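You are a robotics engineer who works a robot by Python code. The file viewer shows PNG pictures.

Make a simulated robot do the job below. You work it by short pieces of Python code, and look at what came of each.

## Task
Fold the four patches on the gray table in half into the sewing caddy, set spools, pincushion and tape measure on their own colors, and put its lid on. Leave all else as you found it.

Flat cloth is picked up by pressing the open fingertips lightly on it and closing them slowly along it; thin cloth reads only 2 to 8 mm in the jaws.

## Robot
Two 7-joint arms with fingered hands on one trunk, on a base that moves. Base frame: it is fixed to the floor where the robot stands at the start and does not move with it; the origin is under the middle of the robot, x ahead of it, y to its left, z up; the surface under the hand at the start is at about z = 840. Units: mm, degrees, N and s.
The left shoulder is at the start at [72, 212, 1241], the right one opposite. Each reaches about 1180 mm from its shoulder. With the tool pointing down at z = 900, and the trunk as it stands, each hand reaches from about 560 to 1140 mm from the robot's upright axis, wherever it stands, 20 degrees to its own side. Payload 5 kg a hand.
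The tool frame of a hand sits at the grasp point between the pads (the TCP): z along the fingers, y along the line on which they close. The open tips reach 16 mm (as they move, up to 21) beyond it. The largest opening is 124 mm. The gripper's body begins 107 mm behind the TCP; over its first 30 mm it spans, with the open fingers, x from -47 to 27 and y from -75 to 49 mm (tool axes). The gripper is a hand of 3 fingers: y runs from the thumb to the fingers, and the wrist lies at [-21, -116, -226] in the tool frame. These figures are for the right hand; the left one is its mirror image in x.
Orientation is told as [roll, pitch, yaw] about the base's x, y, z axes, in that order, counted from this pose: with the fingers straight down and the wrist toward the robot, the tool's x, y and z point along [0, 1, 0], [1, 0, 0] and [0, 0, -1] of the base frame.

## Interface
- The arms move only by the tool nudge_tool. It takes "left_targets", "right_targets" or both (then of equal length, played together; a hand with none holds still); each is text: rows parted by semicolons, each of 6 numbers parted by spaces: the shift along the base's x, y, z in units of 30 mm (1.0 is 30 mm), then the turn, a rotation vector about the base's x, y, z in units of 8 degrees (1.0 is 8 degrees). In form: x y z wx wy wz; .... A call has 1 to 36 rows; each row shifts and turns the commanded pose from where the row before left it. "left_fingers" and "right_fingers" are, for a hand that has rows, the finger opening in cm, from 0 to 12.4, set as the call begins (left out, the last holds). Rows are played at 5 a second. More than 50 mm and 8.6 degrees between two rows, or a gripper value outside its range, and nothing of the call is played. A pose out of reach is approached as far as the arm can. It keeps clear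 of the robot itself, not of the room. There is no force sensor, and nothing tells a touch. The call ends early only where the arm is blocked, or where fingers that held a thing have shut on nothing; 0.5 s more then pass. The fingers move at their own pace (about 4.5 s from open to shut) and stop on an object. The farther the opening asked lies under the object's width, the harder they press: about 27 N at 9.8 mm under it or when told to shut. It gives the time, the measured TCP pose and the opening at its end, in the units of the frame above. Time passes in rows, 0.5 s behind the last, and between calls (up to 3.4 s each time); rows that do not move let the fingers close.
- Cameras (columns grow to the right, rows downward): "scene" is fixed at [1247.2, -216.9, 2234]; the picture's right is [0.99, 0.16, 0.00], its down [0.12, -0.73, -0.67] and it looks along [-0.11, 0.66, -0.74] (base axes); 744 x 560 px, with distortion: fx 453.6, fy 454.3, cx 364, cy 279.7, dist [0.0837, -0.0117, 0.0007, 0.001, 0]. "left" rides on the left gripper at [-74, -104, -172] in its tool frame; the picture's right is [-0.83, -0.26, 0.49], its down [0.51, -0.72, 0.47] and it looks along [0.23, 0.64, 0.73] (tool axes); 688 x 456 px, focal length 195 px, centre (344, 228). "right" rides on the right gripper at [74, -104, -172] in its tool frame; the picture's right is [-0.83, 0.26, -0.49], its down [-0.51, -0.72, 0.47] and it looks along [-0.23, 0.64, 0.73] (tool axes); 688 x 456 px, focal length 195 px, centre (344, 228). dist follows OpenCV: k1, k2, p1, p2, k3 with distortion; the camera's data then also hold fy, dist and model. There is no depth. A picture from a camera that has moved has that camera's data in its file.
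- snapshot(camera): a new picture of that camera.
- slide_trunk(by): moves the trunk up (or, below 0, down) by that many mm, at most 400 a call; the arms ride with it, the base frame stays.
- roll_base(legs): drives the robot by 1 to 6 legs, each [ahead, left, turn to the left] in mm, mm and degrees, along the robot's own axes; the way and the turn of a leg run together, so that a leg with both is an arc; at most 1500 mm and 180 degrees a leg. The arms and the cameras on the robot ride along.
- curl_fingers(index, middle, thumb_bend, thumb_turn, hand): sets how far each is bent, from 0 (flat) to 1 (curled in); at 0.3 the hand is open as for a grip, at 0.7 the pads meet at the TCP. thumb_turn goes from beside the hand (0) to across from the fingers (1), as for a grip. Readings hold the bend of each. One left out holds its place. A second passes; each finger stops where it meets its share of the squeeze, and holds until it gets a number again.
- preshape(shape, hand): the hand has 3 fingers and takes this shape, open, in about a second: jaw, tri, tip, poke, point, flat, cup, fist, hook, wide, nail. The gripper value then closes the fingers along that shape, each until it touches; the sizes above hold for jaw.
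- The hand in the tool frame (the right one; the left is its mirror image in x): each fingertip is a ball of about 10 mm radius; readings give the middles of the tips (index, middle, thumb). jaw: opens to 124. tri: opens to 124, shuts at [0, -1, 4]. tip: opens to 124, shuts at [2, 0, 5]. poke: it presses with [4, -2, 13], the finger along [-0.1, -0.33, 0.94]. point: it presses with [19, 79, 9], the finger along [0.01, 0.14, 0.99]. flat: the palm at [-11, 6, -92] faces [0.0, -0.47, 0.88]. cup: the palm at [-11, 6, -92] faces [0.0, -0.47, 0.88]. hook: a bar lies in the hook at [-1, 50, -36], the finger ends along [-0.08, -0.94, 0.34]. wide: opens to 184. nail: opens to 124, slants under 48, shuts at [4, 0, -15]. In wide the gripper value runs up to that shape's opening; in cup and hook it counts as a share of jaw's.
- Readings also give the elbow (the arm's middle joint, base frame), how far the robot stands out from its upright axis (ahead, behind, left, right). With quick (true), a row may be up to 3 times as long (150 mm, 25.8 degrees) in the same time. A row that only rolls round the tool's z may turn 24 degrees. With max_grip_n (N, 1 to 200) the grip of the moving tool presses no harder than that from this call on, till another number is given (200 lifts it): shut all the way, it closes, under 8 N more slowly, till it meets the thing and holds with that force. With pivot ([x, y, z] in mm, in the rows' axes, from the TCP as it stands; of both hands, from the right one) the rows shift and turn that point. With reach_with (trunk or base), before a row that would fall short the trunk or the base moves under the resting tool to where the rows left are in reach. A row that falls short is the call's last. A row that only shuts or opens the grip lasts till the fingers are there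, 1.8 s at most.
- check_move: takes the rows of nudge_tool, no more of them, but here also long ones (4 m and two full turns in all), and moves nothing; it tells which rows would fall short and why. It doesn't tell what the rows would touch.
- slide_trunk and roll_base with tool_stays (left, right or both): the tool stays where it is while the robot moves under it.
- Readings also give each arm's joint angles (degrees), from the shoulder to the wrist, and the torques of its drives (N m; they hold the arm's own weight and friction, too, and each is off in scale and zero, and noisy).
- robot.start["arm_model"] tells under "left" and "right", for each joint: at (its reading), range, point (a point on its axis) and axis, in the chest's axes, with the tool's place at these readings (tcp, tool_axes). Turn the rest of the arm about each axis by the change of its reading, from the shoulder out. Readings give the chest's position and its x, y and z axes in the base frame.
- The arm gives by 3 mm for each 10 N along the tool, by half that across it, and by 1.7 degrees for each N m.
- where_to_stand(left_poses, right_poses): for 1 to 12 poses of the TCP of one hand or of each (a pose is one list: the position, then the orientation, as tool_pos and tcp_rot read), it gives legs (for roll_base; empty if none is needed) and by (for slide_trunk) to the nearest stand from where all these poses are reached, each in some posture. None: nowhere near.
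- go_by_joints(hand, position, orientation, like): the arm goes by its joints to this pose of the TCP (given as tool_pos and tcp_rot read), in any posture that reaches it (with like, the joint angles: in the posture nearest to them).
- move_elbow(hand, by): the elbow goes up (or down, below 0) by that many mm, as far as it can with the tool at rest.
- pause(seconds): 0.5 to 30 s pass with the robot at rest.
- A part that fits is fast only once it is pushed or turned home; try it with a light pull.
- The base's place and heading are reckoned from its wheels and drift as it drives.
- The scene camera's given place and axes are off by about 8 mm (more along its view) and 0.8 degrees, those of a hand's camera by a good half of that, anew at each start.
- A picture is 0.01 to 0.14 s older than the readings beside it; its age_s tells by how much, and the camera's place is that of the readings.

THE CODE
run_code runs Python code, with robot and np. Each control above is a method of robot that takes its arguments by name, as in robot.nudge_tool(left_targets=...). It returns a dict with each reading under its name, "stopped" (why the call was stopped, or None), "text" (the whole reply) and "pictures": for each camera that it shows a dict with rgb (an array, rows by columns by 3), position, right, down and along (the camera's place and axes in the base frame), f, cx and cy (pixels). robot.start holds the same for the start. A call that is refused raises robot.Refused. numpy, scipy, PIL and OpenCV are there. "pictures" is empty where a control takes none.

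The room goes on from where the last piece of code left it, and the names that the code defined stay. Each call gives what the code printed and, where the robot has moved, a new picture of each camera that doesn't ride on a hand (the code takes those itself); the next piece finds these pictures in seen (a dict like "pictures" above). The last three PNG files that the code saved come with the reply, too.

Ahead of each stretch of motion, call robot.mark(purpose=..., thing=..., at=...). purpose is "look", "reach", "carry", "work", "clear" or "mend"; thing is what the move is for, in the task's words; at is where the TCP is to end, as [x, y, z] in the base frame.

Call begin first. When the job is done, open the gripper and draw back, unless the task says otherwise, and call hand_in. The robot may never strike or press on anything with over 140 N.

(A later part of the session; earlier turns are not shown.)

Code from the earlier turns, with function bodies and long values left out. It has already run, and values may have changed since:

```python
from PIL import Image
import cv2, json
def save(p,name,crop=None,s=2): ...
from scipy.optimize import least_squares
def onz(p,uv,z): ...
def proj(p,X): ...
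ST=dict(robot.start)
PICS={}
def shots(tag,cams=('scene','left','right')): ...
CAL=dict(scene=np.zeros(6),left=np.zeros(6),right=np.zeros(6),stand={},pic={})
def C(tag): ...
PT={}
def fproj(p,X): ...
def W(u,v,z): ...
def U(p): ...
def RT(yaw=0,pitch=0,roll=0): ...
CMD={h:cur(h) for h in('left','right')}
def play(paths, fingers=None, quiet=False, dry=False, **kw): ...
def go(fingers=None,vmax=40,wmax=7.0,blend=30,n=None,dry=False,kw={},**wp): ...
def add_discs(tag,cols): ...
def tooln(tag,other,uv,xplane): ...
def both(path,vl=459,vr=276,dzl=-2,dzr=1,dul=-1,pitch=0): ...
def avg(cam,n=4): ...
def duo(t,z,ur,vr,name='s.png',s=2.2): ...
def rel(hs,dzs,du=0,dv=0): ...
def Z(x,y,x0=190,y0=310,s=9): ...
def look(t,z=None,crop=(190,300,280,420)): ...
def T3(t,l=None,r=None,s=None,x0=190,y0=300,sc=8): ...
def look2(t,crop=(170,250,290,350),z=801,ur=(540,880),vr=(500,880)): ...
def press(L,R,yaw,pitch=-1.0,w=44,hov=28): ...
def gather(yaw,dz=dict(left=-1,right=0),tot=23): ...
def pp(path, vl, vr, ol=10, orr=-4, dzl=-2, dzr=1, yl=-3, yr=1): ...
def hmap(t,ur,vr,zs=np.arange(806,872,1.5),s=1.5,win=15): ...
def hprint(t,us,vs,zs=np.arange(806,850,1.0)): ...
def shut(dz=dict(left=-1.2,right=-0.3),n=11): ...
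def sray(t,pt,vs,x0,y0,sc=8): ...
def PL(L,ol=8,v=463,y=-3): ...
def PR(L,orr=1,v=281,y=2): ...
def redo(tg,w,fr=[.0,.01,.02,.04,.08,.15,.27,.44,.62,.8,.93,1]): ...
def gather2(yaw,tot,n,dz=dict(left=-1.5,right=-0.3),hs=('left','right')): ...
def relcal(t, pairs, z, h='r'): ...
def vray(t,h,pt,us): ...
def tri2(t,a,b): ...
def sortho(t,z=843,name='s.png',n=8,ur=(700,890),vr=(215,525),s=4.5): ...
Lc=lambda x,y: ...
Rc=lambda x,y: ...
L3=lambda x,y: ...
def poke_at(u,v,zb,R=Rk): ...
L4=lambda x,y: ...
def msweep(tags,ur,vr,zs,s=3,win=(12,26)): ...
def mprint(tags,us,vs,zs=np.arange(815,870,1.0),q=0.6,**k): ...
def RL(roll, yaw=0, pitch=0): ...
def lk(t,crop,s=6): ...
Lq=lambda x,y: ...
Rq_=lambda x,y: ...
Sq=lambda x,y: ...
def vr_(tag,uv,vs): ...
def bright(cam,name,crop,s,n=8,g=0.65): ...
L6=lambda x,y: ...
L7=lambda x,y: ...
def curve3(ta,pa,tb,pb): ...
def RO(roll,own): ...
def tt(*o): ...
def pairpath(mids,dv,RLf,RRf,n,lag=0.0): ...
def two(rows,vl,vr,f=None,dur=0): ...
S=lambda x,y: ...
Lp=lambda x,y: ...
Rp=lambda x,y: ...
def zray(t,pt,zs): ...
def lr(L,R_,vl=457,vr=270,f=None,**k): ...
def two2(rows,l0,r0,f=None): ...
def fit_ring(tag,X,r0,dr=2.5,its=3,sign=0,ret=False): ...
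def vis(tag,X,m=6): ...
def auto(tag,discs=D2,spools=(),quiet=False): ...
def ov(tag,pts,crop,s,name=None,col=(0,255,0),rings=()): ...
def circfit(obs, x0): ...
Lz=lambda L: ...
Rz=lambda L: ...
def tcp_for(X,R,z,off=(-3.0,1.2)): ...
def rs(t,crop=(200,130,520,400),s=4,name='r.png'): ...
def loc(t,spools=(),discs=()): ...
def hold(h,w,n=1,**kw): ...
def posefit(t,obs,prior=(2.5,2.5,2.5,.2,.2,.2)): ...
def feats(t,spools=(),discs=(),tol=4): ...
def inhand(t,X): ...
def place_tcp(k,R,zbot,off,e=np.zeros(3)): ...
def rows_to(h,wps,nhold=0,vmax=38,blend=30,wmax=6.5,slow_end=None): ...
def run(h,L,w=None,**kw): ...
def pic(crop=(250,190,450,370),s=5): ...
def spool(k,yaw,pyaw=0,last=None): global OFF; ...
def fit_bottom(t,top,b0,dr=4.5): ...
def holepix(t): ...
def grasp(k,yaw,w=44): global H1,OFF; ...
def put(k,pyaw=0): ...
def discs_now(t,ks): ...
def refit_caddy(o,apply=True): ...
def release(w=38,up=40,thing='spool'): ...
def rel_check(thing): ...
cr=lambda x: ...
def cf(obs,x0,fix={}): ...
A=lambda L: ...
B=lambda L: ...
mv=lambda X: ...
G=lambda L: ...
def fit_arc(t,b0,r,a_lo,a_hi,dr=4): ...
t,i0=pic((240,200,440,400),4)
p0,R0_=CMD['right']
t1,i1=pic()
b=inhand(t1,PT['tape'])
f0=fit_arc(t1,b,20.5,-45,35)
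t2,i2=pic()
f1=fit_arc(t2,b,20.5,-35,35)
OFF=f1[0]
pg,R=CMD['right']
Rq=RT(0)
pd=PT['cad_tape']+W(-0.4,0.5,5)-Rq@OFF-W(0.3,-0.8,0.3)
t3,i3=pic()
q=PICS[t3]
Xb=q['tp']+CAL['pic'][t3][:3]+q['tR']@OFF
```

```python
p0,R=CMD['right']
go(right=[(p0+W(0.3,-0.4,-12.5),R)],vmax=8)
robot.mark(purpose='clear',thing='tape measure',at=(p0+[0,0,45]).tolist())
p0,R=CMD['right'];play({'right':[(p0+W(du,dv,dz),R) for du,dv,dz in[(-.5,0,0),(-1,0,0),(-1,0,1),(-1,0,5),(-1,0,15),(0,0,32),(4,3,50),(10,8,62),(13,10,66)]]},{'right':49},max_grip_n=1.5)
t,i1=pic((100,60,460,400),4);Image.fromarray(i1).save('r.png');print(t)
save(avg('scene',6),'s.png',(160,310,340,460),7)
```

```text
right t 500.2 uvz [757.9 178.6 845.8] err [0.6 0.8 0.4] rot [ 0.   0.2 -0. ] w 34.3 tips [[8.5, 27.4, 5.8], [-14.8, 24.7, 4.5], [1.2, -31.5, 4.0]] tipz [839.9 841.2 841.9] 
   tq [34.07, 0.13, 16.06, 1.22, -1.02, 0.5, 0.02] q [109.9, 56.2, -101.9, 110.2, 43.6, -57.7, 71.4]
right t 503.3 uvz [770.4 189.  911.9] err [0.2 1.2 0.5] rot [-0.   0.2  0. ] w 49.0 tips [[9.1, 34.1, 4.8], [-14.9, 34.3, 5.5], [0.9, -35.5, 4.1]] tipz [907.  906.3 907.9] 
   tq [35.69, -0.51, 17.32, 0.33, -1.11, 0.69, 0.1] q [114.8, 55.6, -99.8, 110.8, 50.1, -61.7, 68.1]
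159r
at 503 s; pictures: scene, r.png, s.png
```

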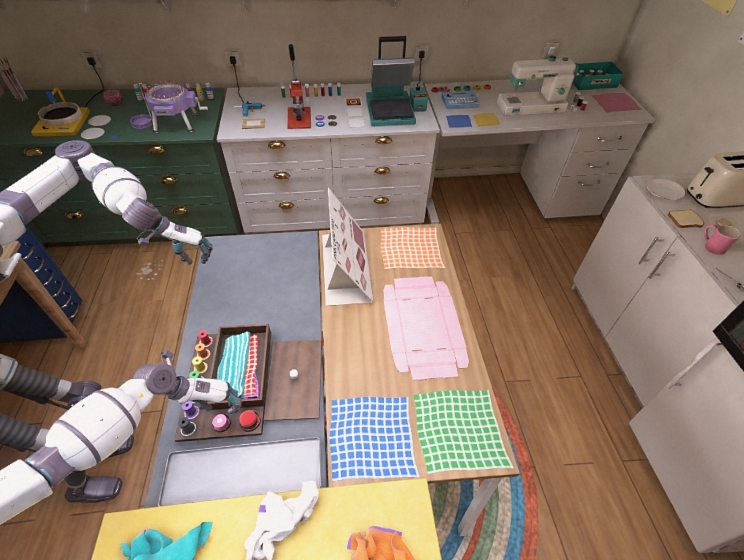

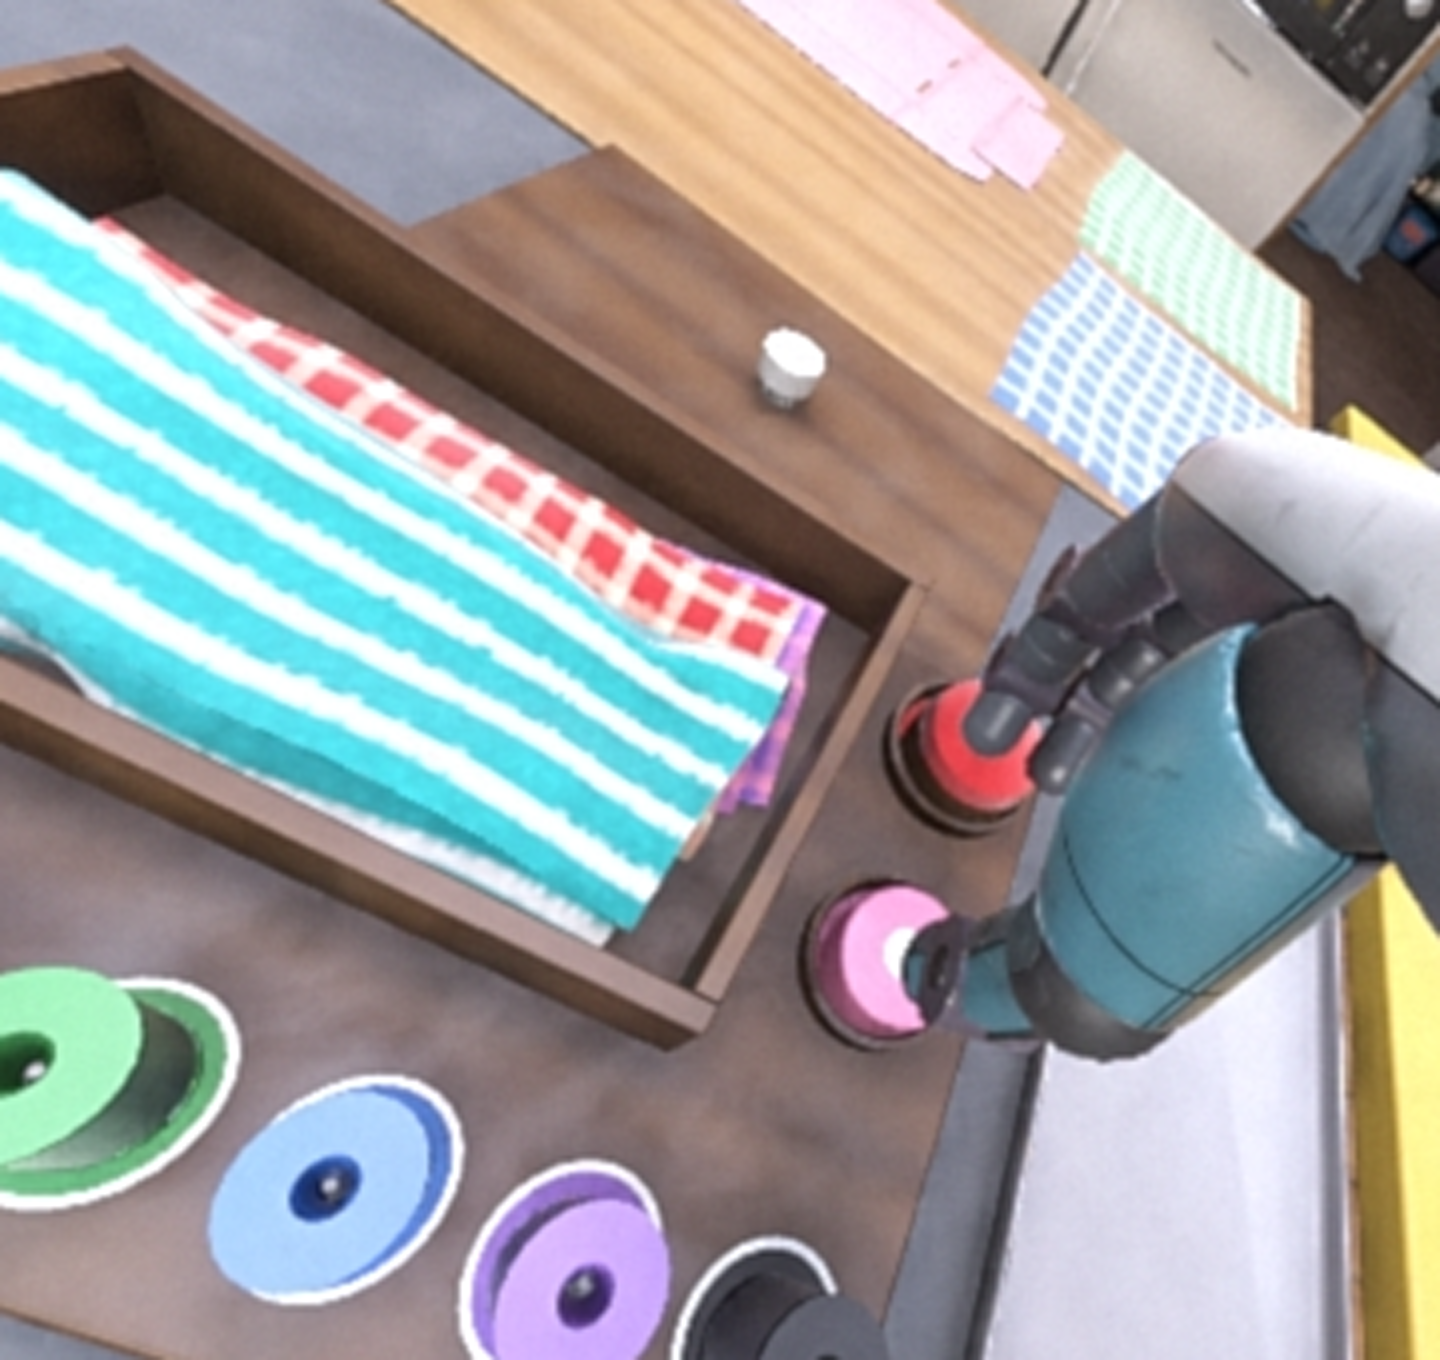

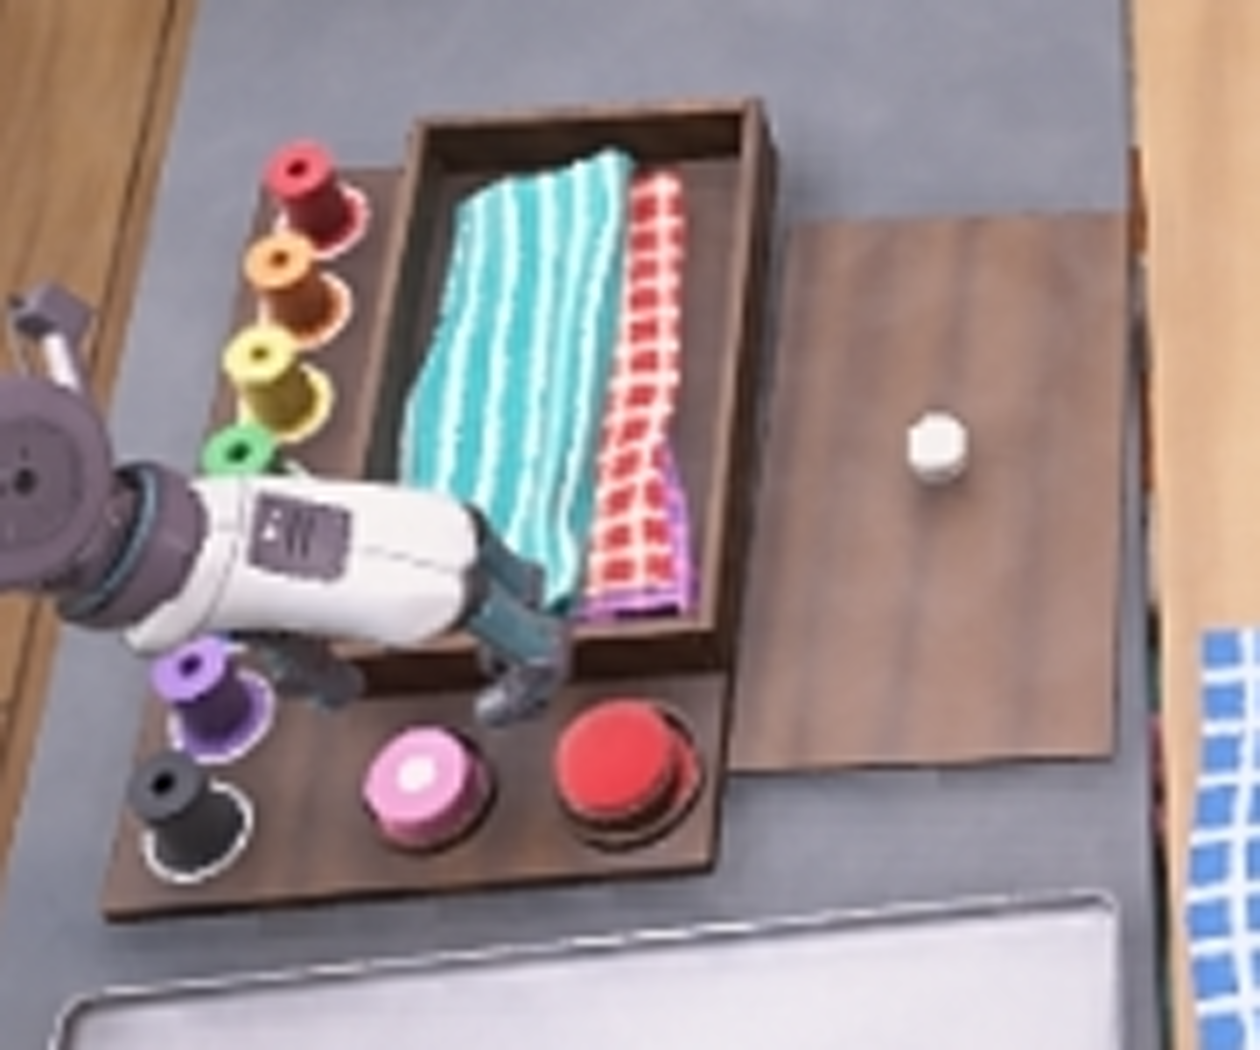

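```python
CAL['pic']['159r']=np.r_[W(-0.2,-1.0,0.3),0,0,0];posefit('159r',feats('159r',[],['blue','purple','green']))
rg=[(PT['cad_pins']+W(-3,0,20),25.8),(PT['cad_pins']+W(-3,0,29),24.8),(PT['cad_tape']+W(0,0,24),21.7)]
a=ov('159r',[],(290,215,390,335),8,rings=rg)
CAL['pic']['155r']=np.r_[W(0,-1.2,0.3),0,0,0]
b=ov('155r',[],(280,230,380,350),8,rings=rg)
Image.fromarray(np.hstack([a,b])).save('l.png')
P_=lambda x,y:Z(x,y,100,60,4)
for nm,uv,z in[('box FL',(128,45),856.7),('box FR',(931,588),856.7),('box NR',(703,1036),856.7),('box in FL',(130,68),856.7),('box in FR',(912,583),856.7),('box in NR',(692,992),856.7),('lid FL',(612,144),807.7),('lid FR',(1061,487),807.7)]:
    print(nm,np.round(U(onz(C('159r'),P_(*uv),z)),1))
ims=[]
K0=W(987,324,835)
for t in['159r','150r','134r','120l','119l','121l','120r','106r']:
    u=proj(C(t),K0)[0];print(t,np.round(u,1))
    if 20<u[0]<668 and 20<u[1]<436:
        x,y=int(u[0]),int(u[1]);ims.append((t,x,y,ov(t,[],(x-20,y-20,x+20,y+20),10)))
print([(t,x-20,y-20) for t,x,y,_ in ims])
L_=[i[3] for i in ims]+[np.zeros((400,400,3),np.uint8)]*8
Image.fromarray(np.vstack([np.hstack(L_[:4]),np.hstack(L_[4:8])])).save('r.png')
```

```text
159r ['blueD', 'purpleD', 'greenD']
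159r n 3 pose err [-0.9 -1.9  0.5] [-0.   0.  -0.2] rms 0.1
box FL [895.2 524.5 856.7]
box FR [884.2 220.3 856.7]
box NR [708.7 224.3 856.7]
box in FL [887.1 516.7 856.7]
box in FR [880.9 228.  856.7]
box in NR [716.8 231.7 856.7]
lid FL [1081.4  467.1  807.7]
lid FR [1062.5  166.3  807.7]
159r [297.6 147.4]
150r [337.  132.4]
134r [315.4 115.8]
120l [417.  188.3]
119l [399.3 147.9]
121l [313.1 260.3]
120r [316.7 206.5]
106r [1136.   84.]
[('159r', 277, 127), ('150r', 316, 112), ('134r', 295, 95), ('120l', 397, 168), ('119l', 379, 127), ('121l', 293, 240), ('120r', 296, 186)]
at 503 s; pictures: l.png, r.png
```

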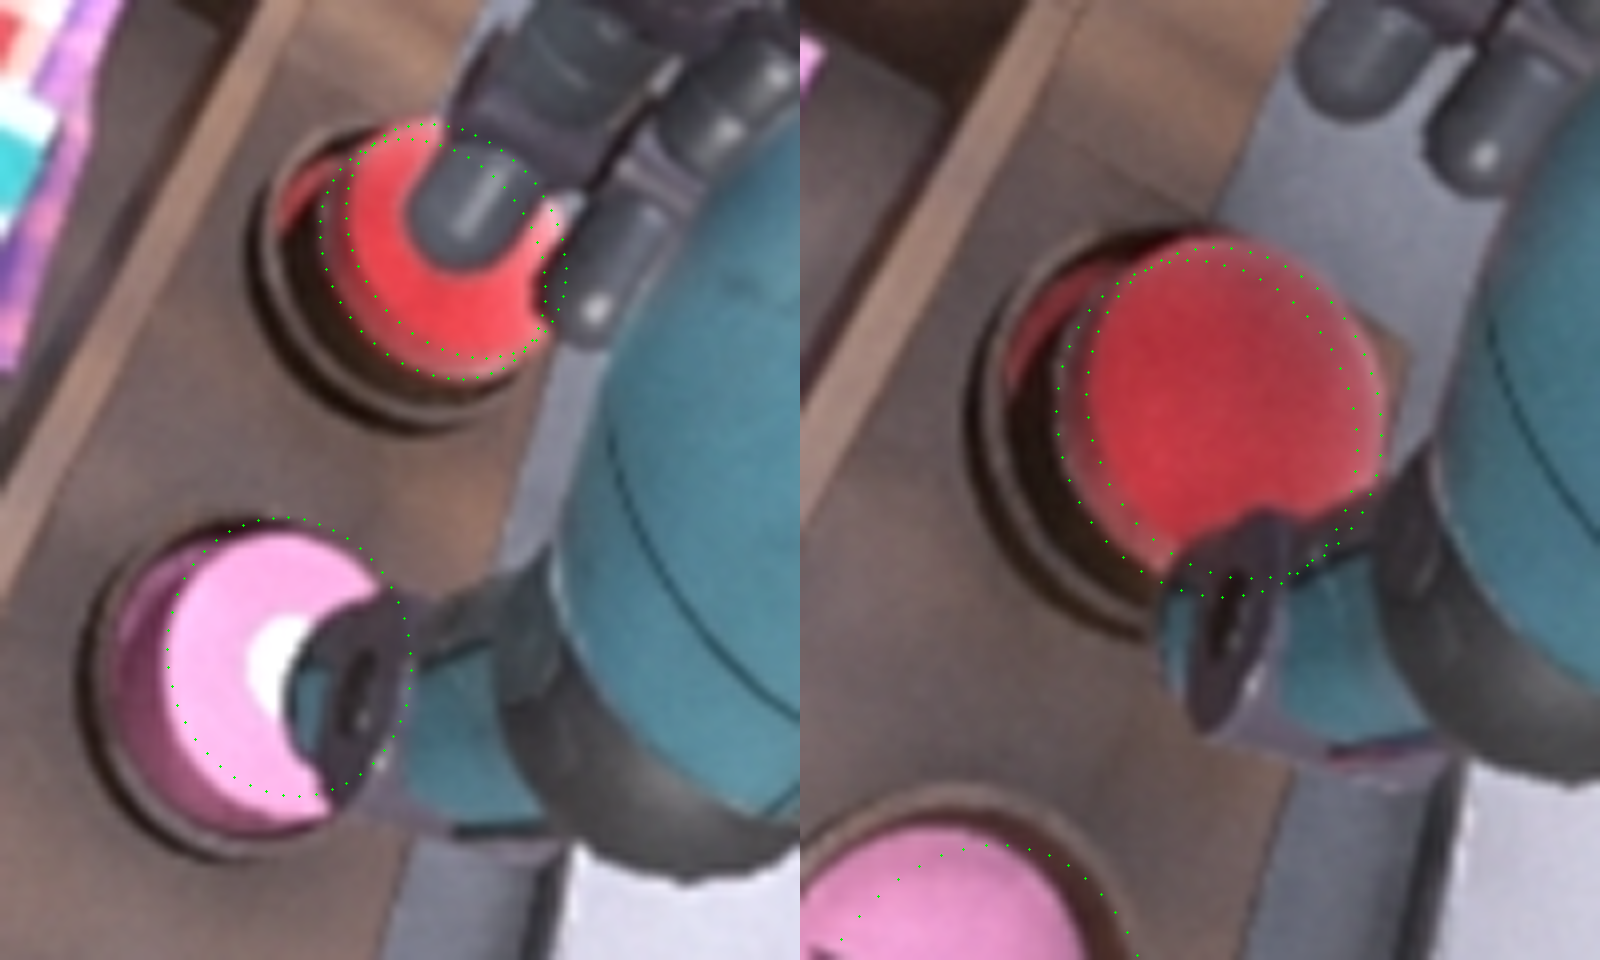

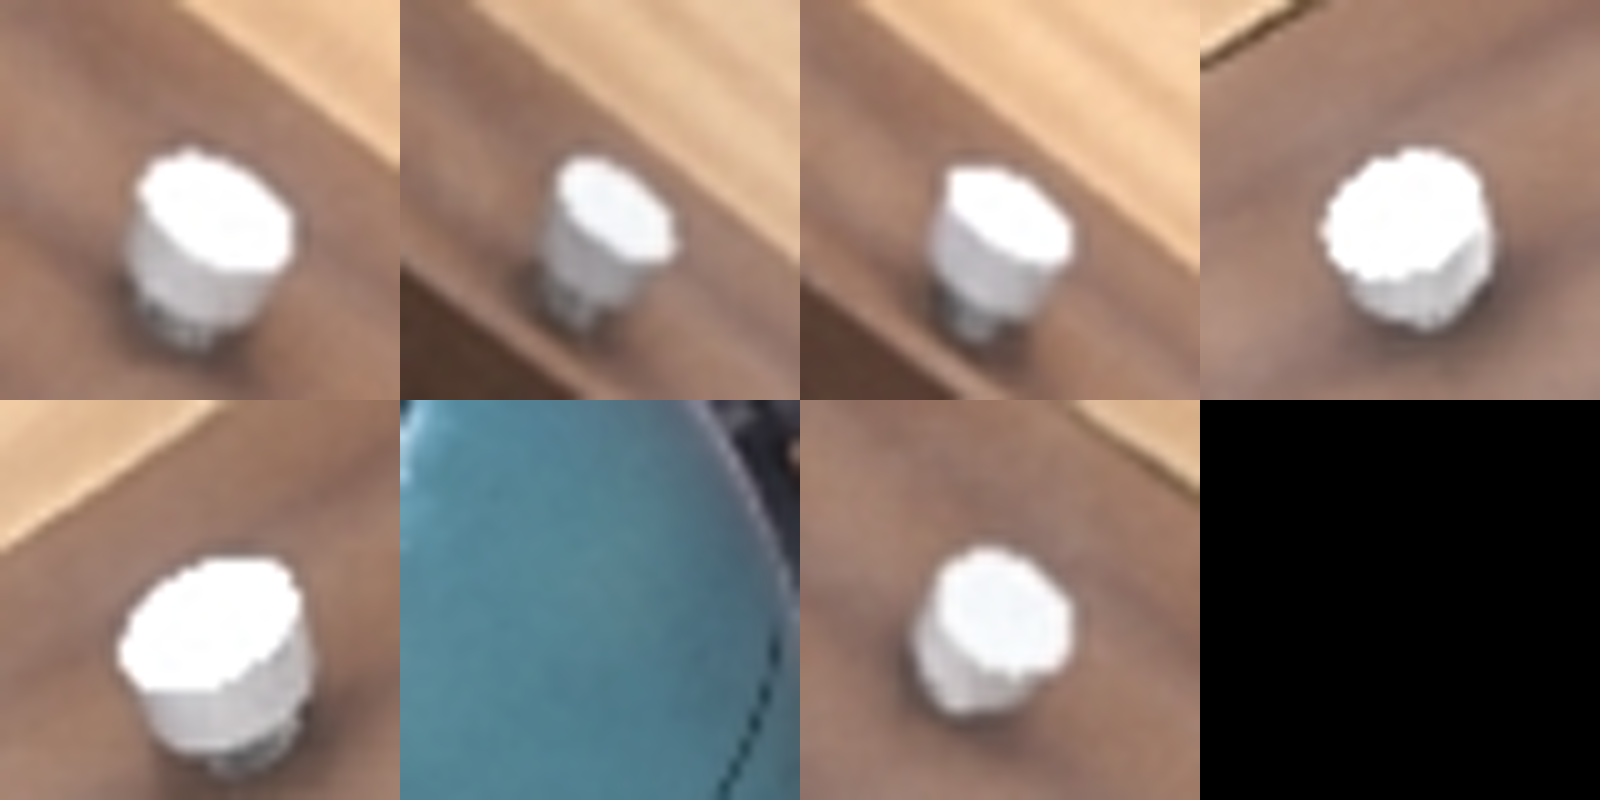

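```python
CAL['pic']['150r']=np.r_[W(-0.3,-1.2,0.3),0,0,0]
kn={'159r':((215,212),(277,127)),'150r':((215,210),(316,112)),'134r':((210,215),(295,95)),'120l':((202,215),(397,168)),'119l':((210,222),(379,127)),'120r':((205,210),(296,186))}
ko={t:(C(t),Z(*a,*b,10)) for t,(a,b) in kn.items()};ko['s']=(C('159s'),Z(937,441,160,310,7))
tt(*ko.values());tt(ko['159r'],ko['150r'],ko['134r'],ko['s']);tt(ko['120l'],ko['119l'],ko['120r'],ko['s'])
K_=lambda t,L,dx,dy:(t,[Z(x-dx,y-dy,*kn[t][1],10) for x,y in L])
print('top',cf([K_('159r',[(138,190),(190,152),(265,180),(295,235),(245,272),(175,245)],0,0),K_('119l',[(120,655),(175,582),(255,557),(300,590),(255,660),(170,692)],0,400),K_('120r',[(937,595),(985,548),(1050,575),(1075,635),(1025,677),(965,655)],800,400)],(986,323,835,13)))
print('cap bottom',cf([K_('159r',[(128,265),(160,310),(215,330),(265,312)],0,0),K_('119l',[(145,725),(200,757),(270,730),(313,670)],0,400),K_('134r',[(930,250),(955,295),(1005,317)],800,0)],(986,323,822,13)))
```

```text
[987.5 324.3 834. ] [[-0.7, -0.2], [-0.3, 0.1], [-0.4, -0.1], [0.1, -0.5], [-0.4, -0.5], [0.4, -0.0], [-0.1, 0.4]]
[987.9 323.9 834.6] [[-0.3, -0.4], [-0.0, -0.1], [-0.1, -0.2], [-0.1, 0.4]]
[987.3 325.  833.6] [[-0.1, -0.1], [-0.6, 0.0], [0.0, -0.0], [-0.2, 0.3]]
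top ([989.4, 324.0, 832.1, 15.1], np.float64(0.55))
cap bottom ([992.2, 323.5, 816.3, 14.9], np.float64(0.51))
at 503 s; pictures: none, as the robot has not moved
```

```python
PT['knob']=W(987.6,324.2,834)
R=RT(-3.5);pg=tcp_for(PT['knob']-W(0,-1.3,0),R,835,(-3.6,1.4));p0,R0_=CMD['right']
robot.mark(purpose='reach',thing='lid',at=pg.tolist())
run('right',rows_to('right',[(W(930,290,915),RT(-3)),(pg+[0,0,48],R),(pg,R)],blend=30,slow_end=(20,12),vmax=36),44)
t1,i1=pic();CAL['pic'][t1]=np.r_[W(0,-1.3,0.2),0,0,0]
ov(t1,[],(280,210,420,340),7,'l.png',rings=[(PT['knob'],14.5),(PT['knob']-[0,0,13],14.5)]);print(t1,inhand(t1,PT['knob']))
ov(t1,[PT[k] for k in('lidNL','lidNR','lidFL','lidFR')],(0,0,688,456),2,'r.png');
```

```text
right t 506.3 uvz [986.9 330.5 835.2] err [0.5 1.3 0.2] rot [ 0.2  0.2 -0.1] w 43.8 tips [[9.0, 32.0, 4.9], [-14.5, 32.3, 4.5], [-0.4, -33.7, 4.0]] tipz [830.2 830.5 831.3] 
   tq [50.98, -0.59, 15.31, -1.06, -0.89, 0.69, 0.06] q [108.7, 22.8, -98.6, 64.6, 55.4, -53.5, 61.1]
160r [-5.   1.   1.4]
at 506 s; pictures: scene, l.png, r.png
```

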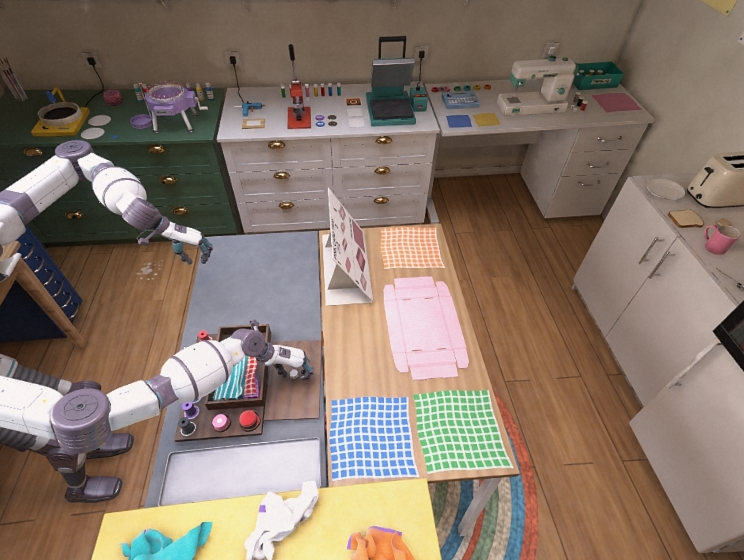

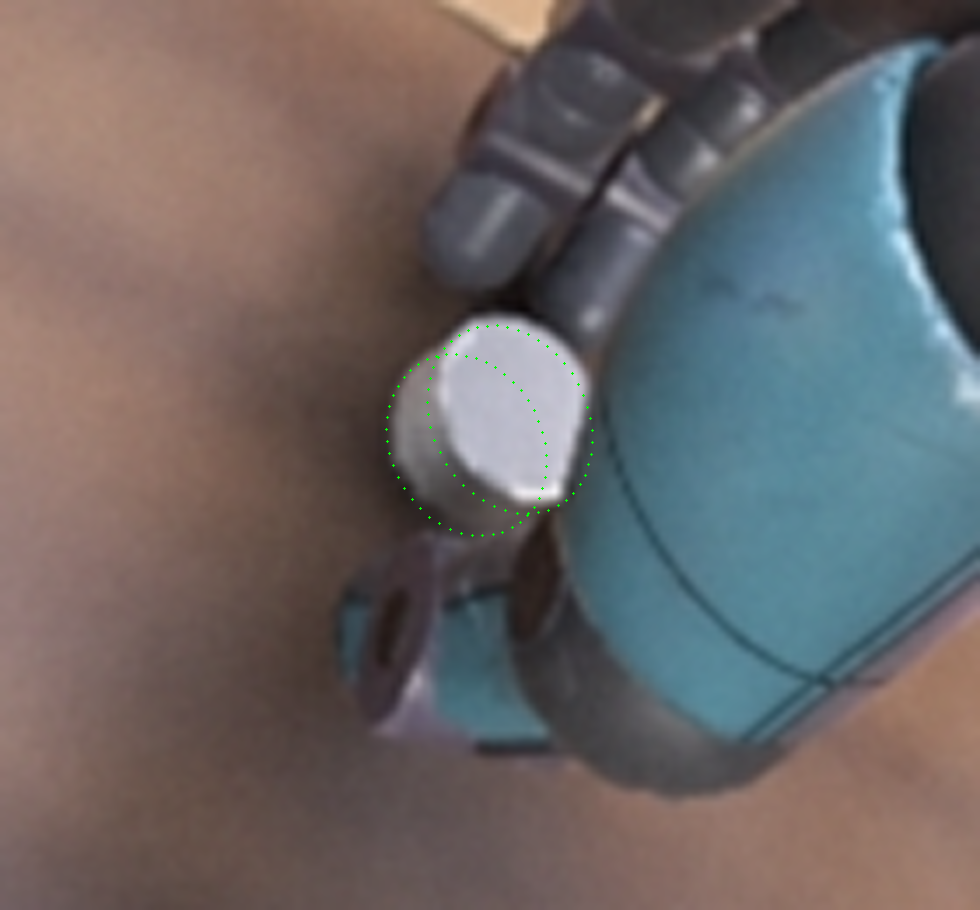

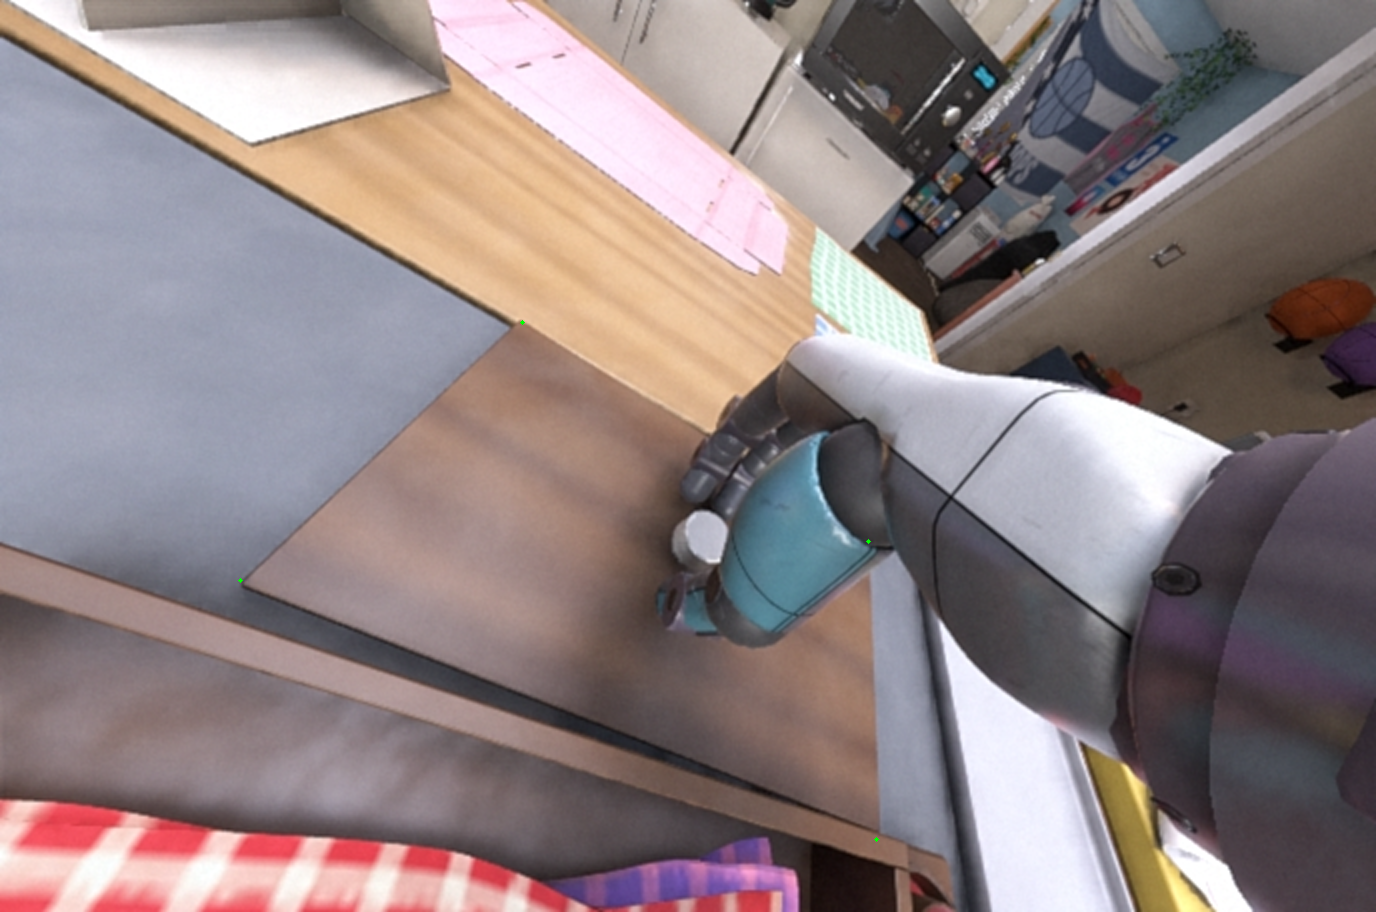

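```python
p0,R=CMD['right']
play({'right':[(p0+W(0.8,-0.8,0),R)]*2+[(p0+W(0.8,-0.8,0),R)]*4},{'right':0},max_grip_n=25)
t2,i2=pic();CAL['pic'][t2]=CAL['pic'][t1]
a=ov(t2,[],(280,210,420,340),5,rings=[(PT['knob'],14.5),(PT['knob']-[0,0,13],14.5)])
assert 12<ST['right_width']<27
p0,R=CMD['right'];robot.mark(purpose='carry',thing='lid',at=W(802,378,885).tolist())
go(right=[(p0+W(4,0,14),R),(p0+W(4,2,60),R),(p0+W(-2,5,92),R)],vmax=18,blend=12)
t3,i3=pic();CAL['pic'][t3]=CAL['pic'][t1];shots(t3[:-1],('left',))
b=ov(t3,[],(280,210,420,340),5);Image.fromarray(np.hstack([a,b])).save('l.png')
lidT={k:inhand(t2,PT[k]) for k in('lidNL','lidNR','lidFL','lidFR')};q=PICS[t3]
ov(t3,[q['tp']+CAL['pic'][t3][:3]+q['tR']@x for x in lidT.values()],(0,0,688,456),2,'r.png');save(PICS[t3[:-1]+'l'],'s.png',None,2)
```

```text
right t 508.7 uvz [987.6 327.9 835.1] err [ 0.4 -0.5  0.1] rot [ 0.2  0.1 -0.1] w 15.4 tips [[8.7, 14.6, 5.4], [-16.2, 16.8, 5.2], [-1.2, -21.3, 2.9]] tipz [829.7 829.8 832.2] 
   tq [52.09, -0.53, 15.79, -1.31, -1.06, 0.8, -0.02] q [108.7, 23.0, -98.5, 64.6, 55.3, -53.4, 61.0]
right t 511.2 uvz [985.7 334.1 926.3] err [ 0.4  0.8 -0.7] rot [ 0.2  0.2 -0.1] w 14.7 tips [[8.7, 14.6, 5.4], [-16.2, 16.8, 5.2], [-1.2, -21.3, 2.9]] tipz [920.9 921.  923.5] 
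   tq [53.47, -1.6, 16.9, -1.5, -1.32, 0.83, 0.01] q [114.8, 24.5, -97.4, 68.8, 59.7, -59.0, 59.5]
at 511 s; pictures: scene, l.png, r.png, s.png
```

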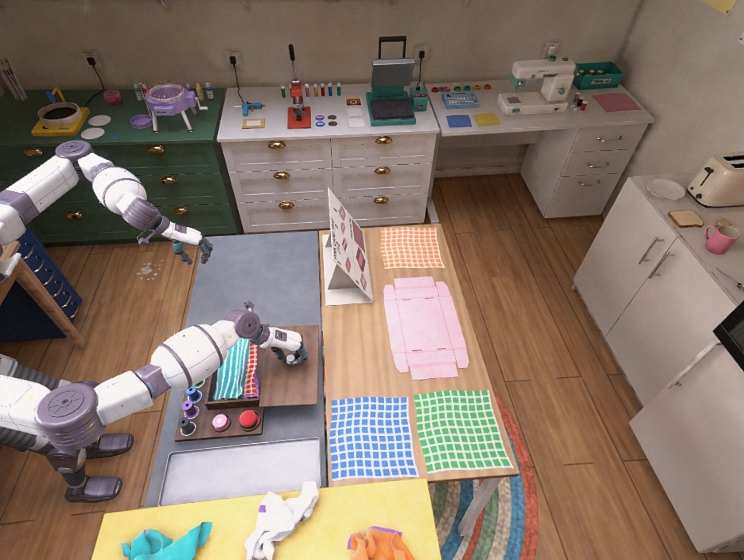

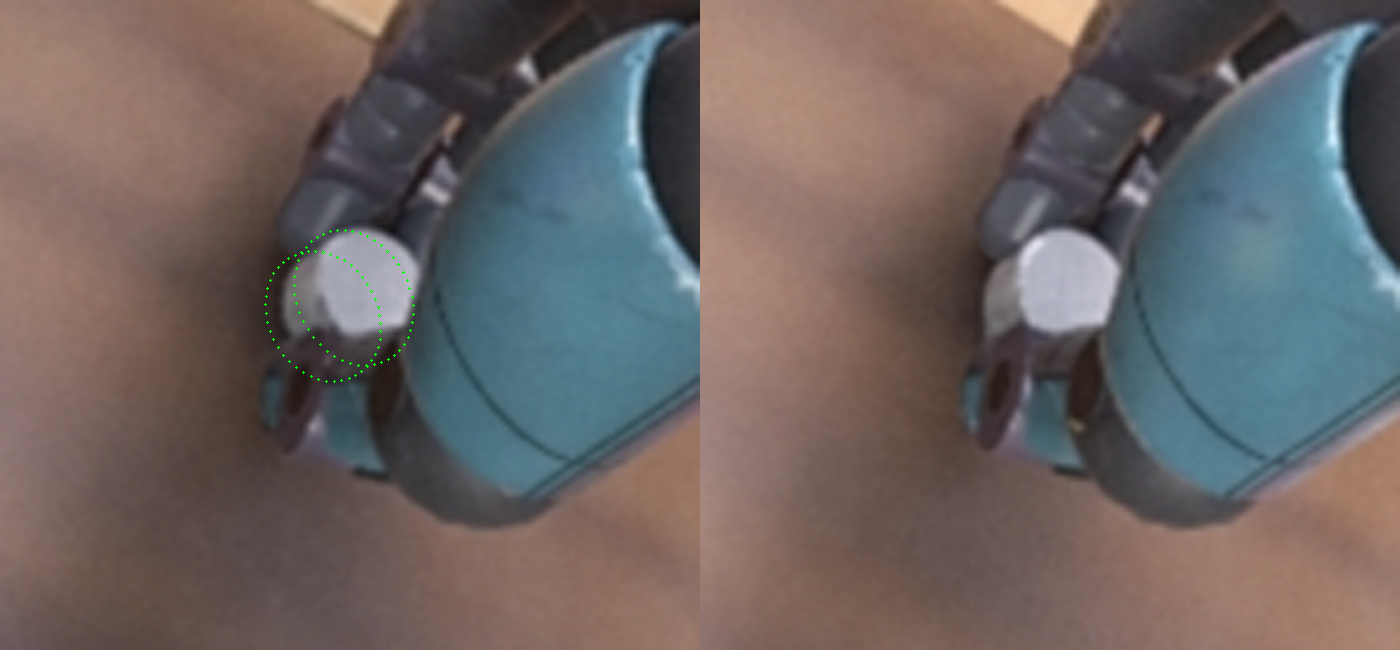

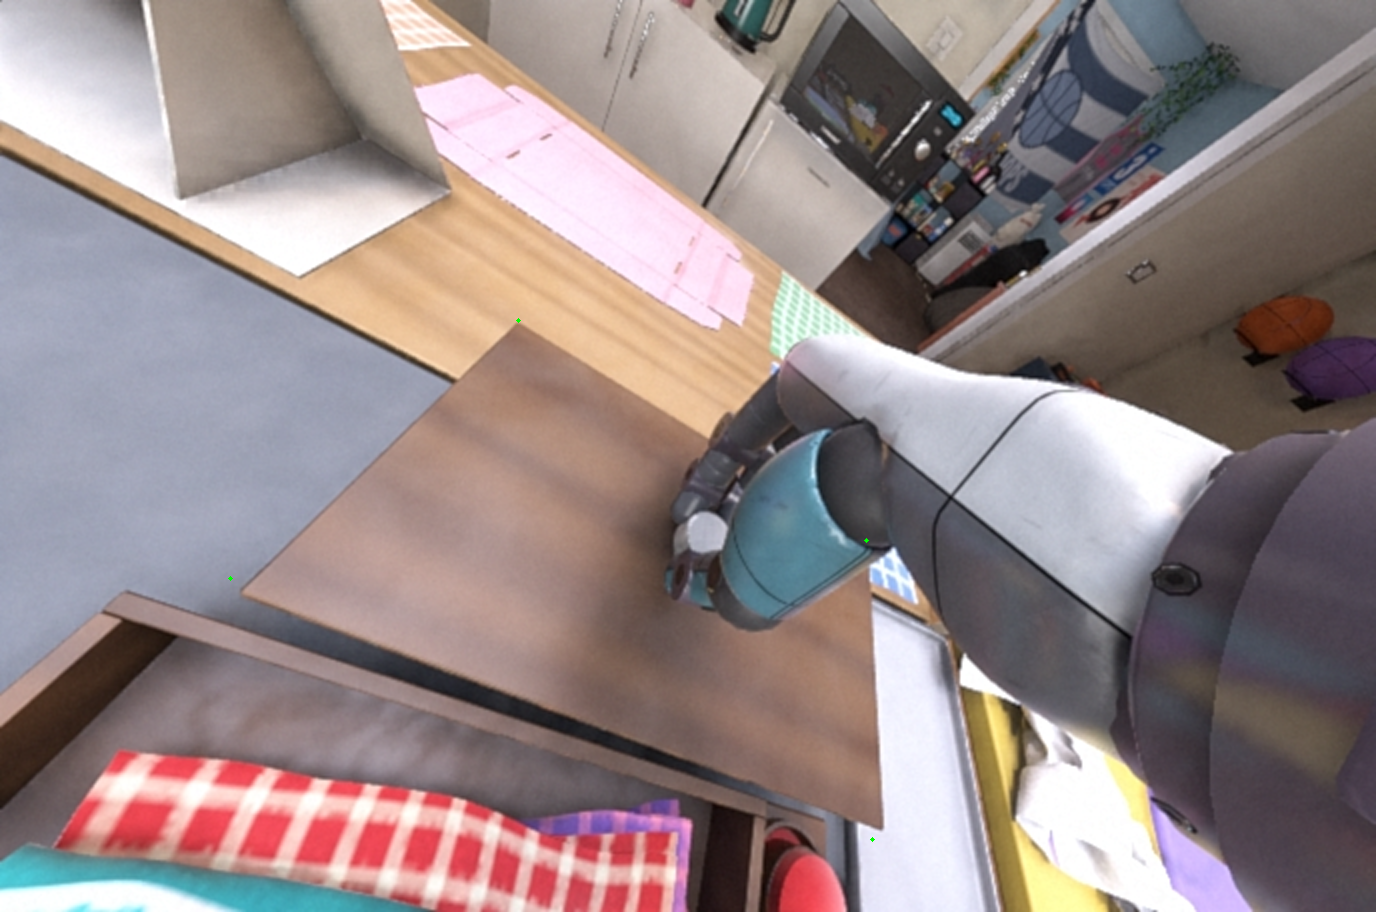

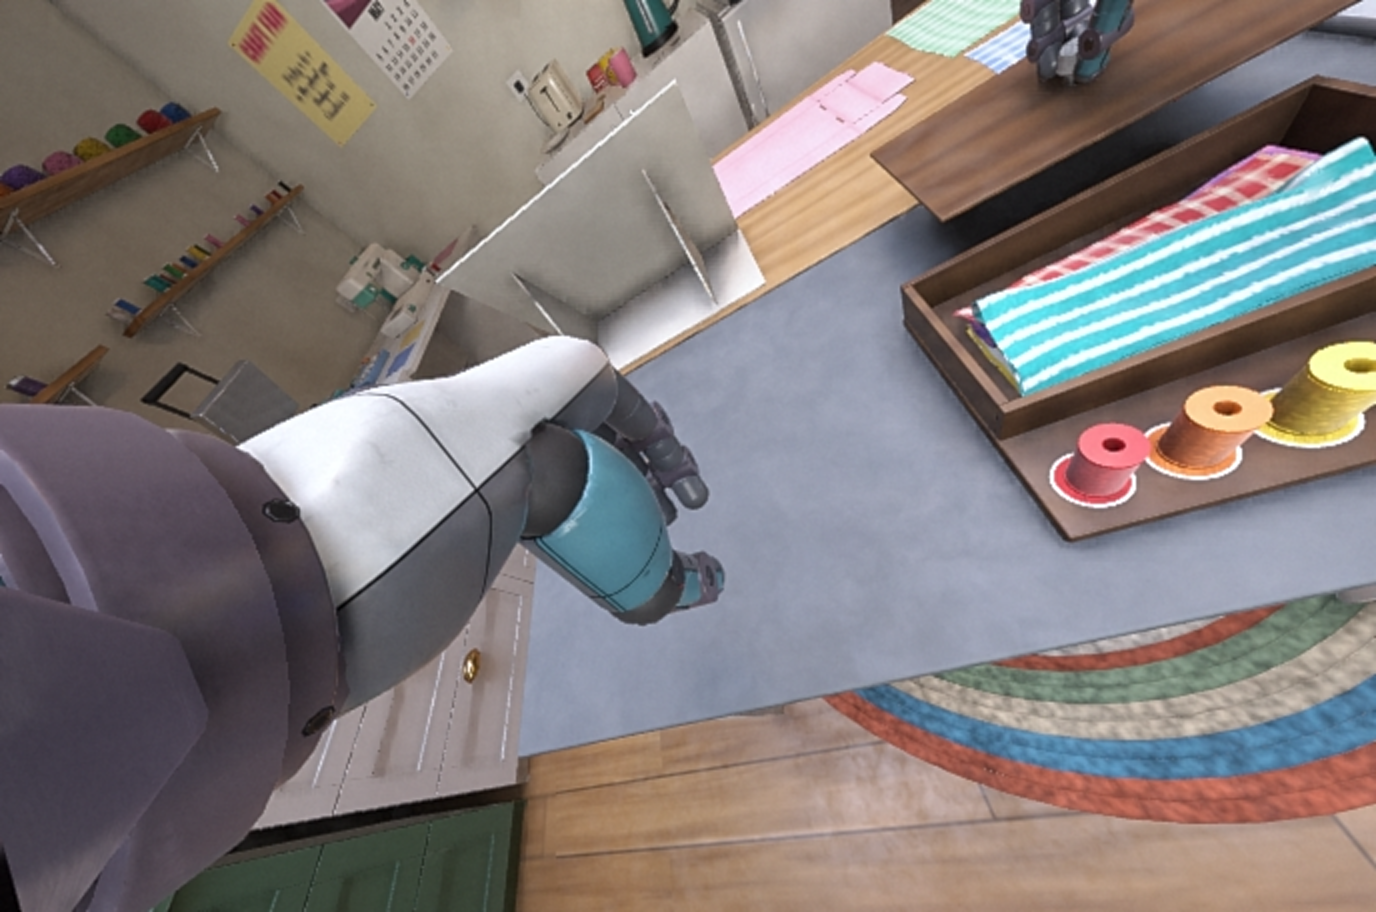

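```python
T=t3[:-1];print(T);CAL['pic'][T+'l']=np.zeros(6)
PICS[T+'r']['rgb']=avg('right',5);PICS[T+'l']['rgb']=avg('left',5);PICS[T+'s']['rgb']=avg('scene',8)
def tiles(L,name,h=10,s=14,cols=5):
    ims=[]
    for t,(x,y) in L:
        x,y=int(round(x)),int(round(y));im=np.asarray(PICS[t]['rgb']).astype(np.float32);im=np.pad(im,((h,h),(h,h),(0,0)))[y:y+2*h+1,x:x+2*h+1]
        im=(255*((im-im.min())/(im.max()-im.min()))**0.8).astype(np.uint8);im=np.ascontiguousarray(cv2.resize(im,None,fx=s,fy=s,interpolation=cv2.INTER_CUBIC))
        c=int((h+.5)*s);cv2.drawMarker(im,(c,c),(0,255,0),cv2.MARKER_CROSS,7,1);cv2.putText(im,'%s %d,%d'%(t,x,y),(2,12),0,0.45,(255,255,0),1);ims.append(np.pad(im,((0,300-im.shape[0]),(0,300-im.shape[1]),(0,0))))
    while len(ims)%cols:ims.append(ims[0]*0)
    Image.fromarray(np.vstack([np.hstack(ims[i:i+cols]) for i in range(0,len(ims),cols)])).save(name)
TL=[(T+'r',(121,297)),(T+'r',(259,161)),(T+'r',(441,414)),(T+'l',(472,109)),(T+'l',(435,77)),(T+'s',(317,404)),(T+'s',(259,406)),(T+'s',(318,326)),
    (T+'r',(63,295)),(T+'r',(383,401)),(T+'l',(500,203)),(T+'l',(450,143)),(T+'l',(658,38)),(T+'s',(206,402)),(T+'l',(682,70))]
tiles(TL,'r.png')
```

```text
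162
at 511 s; pictures: r.png
```

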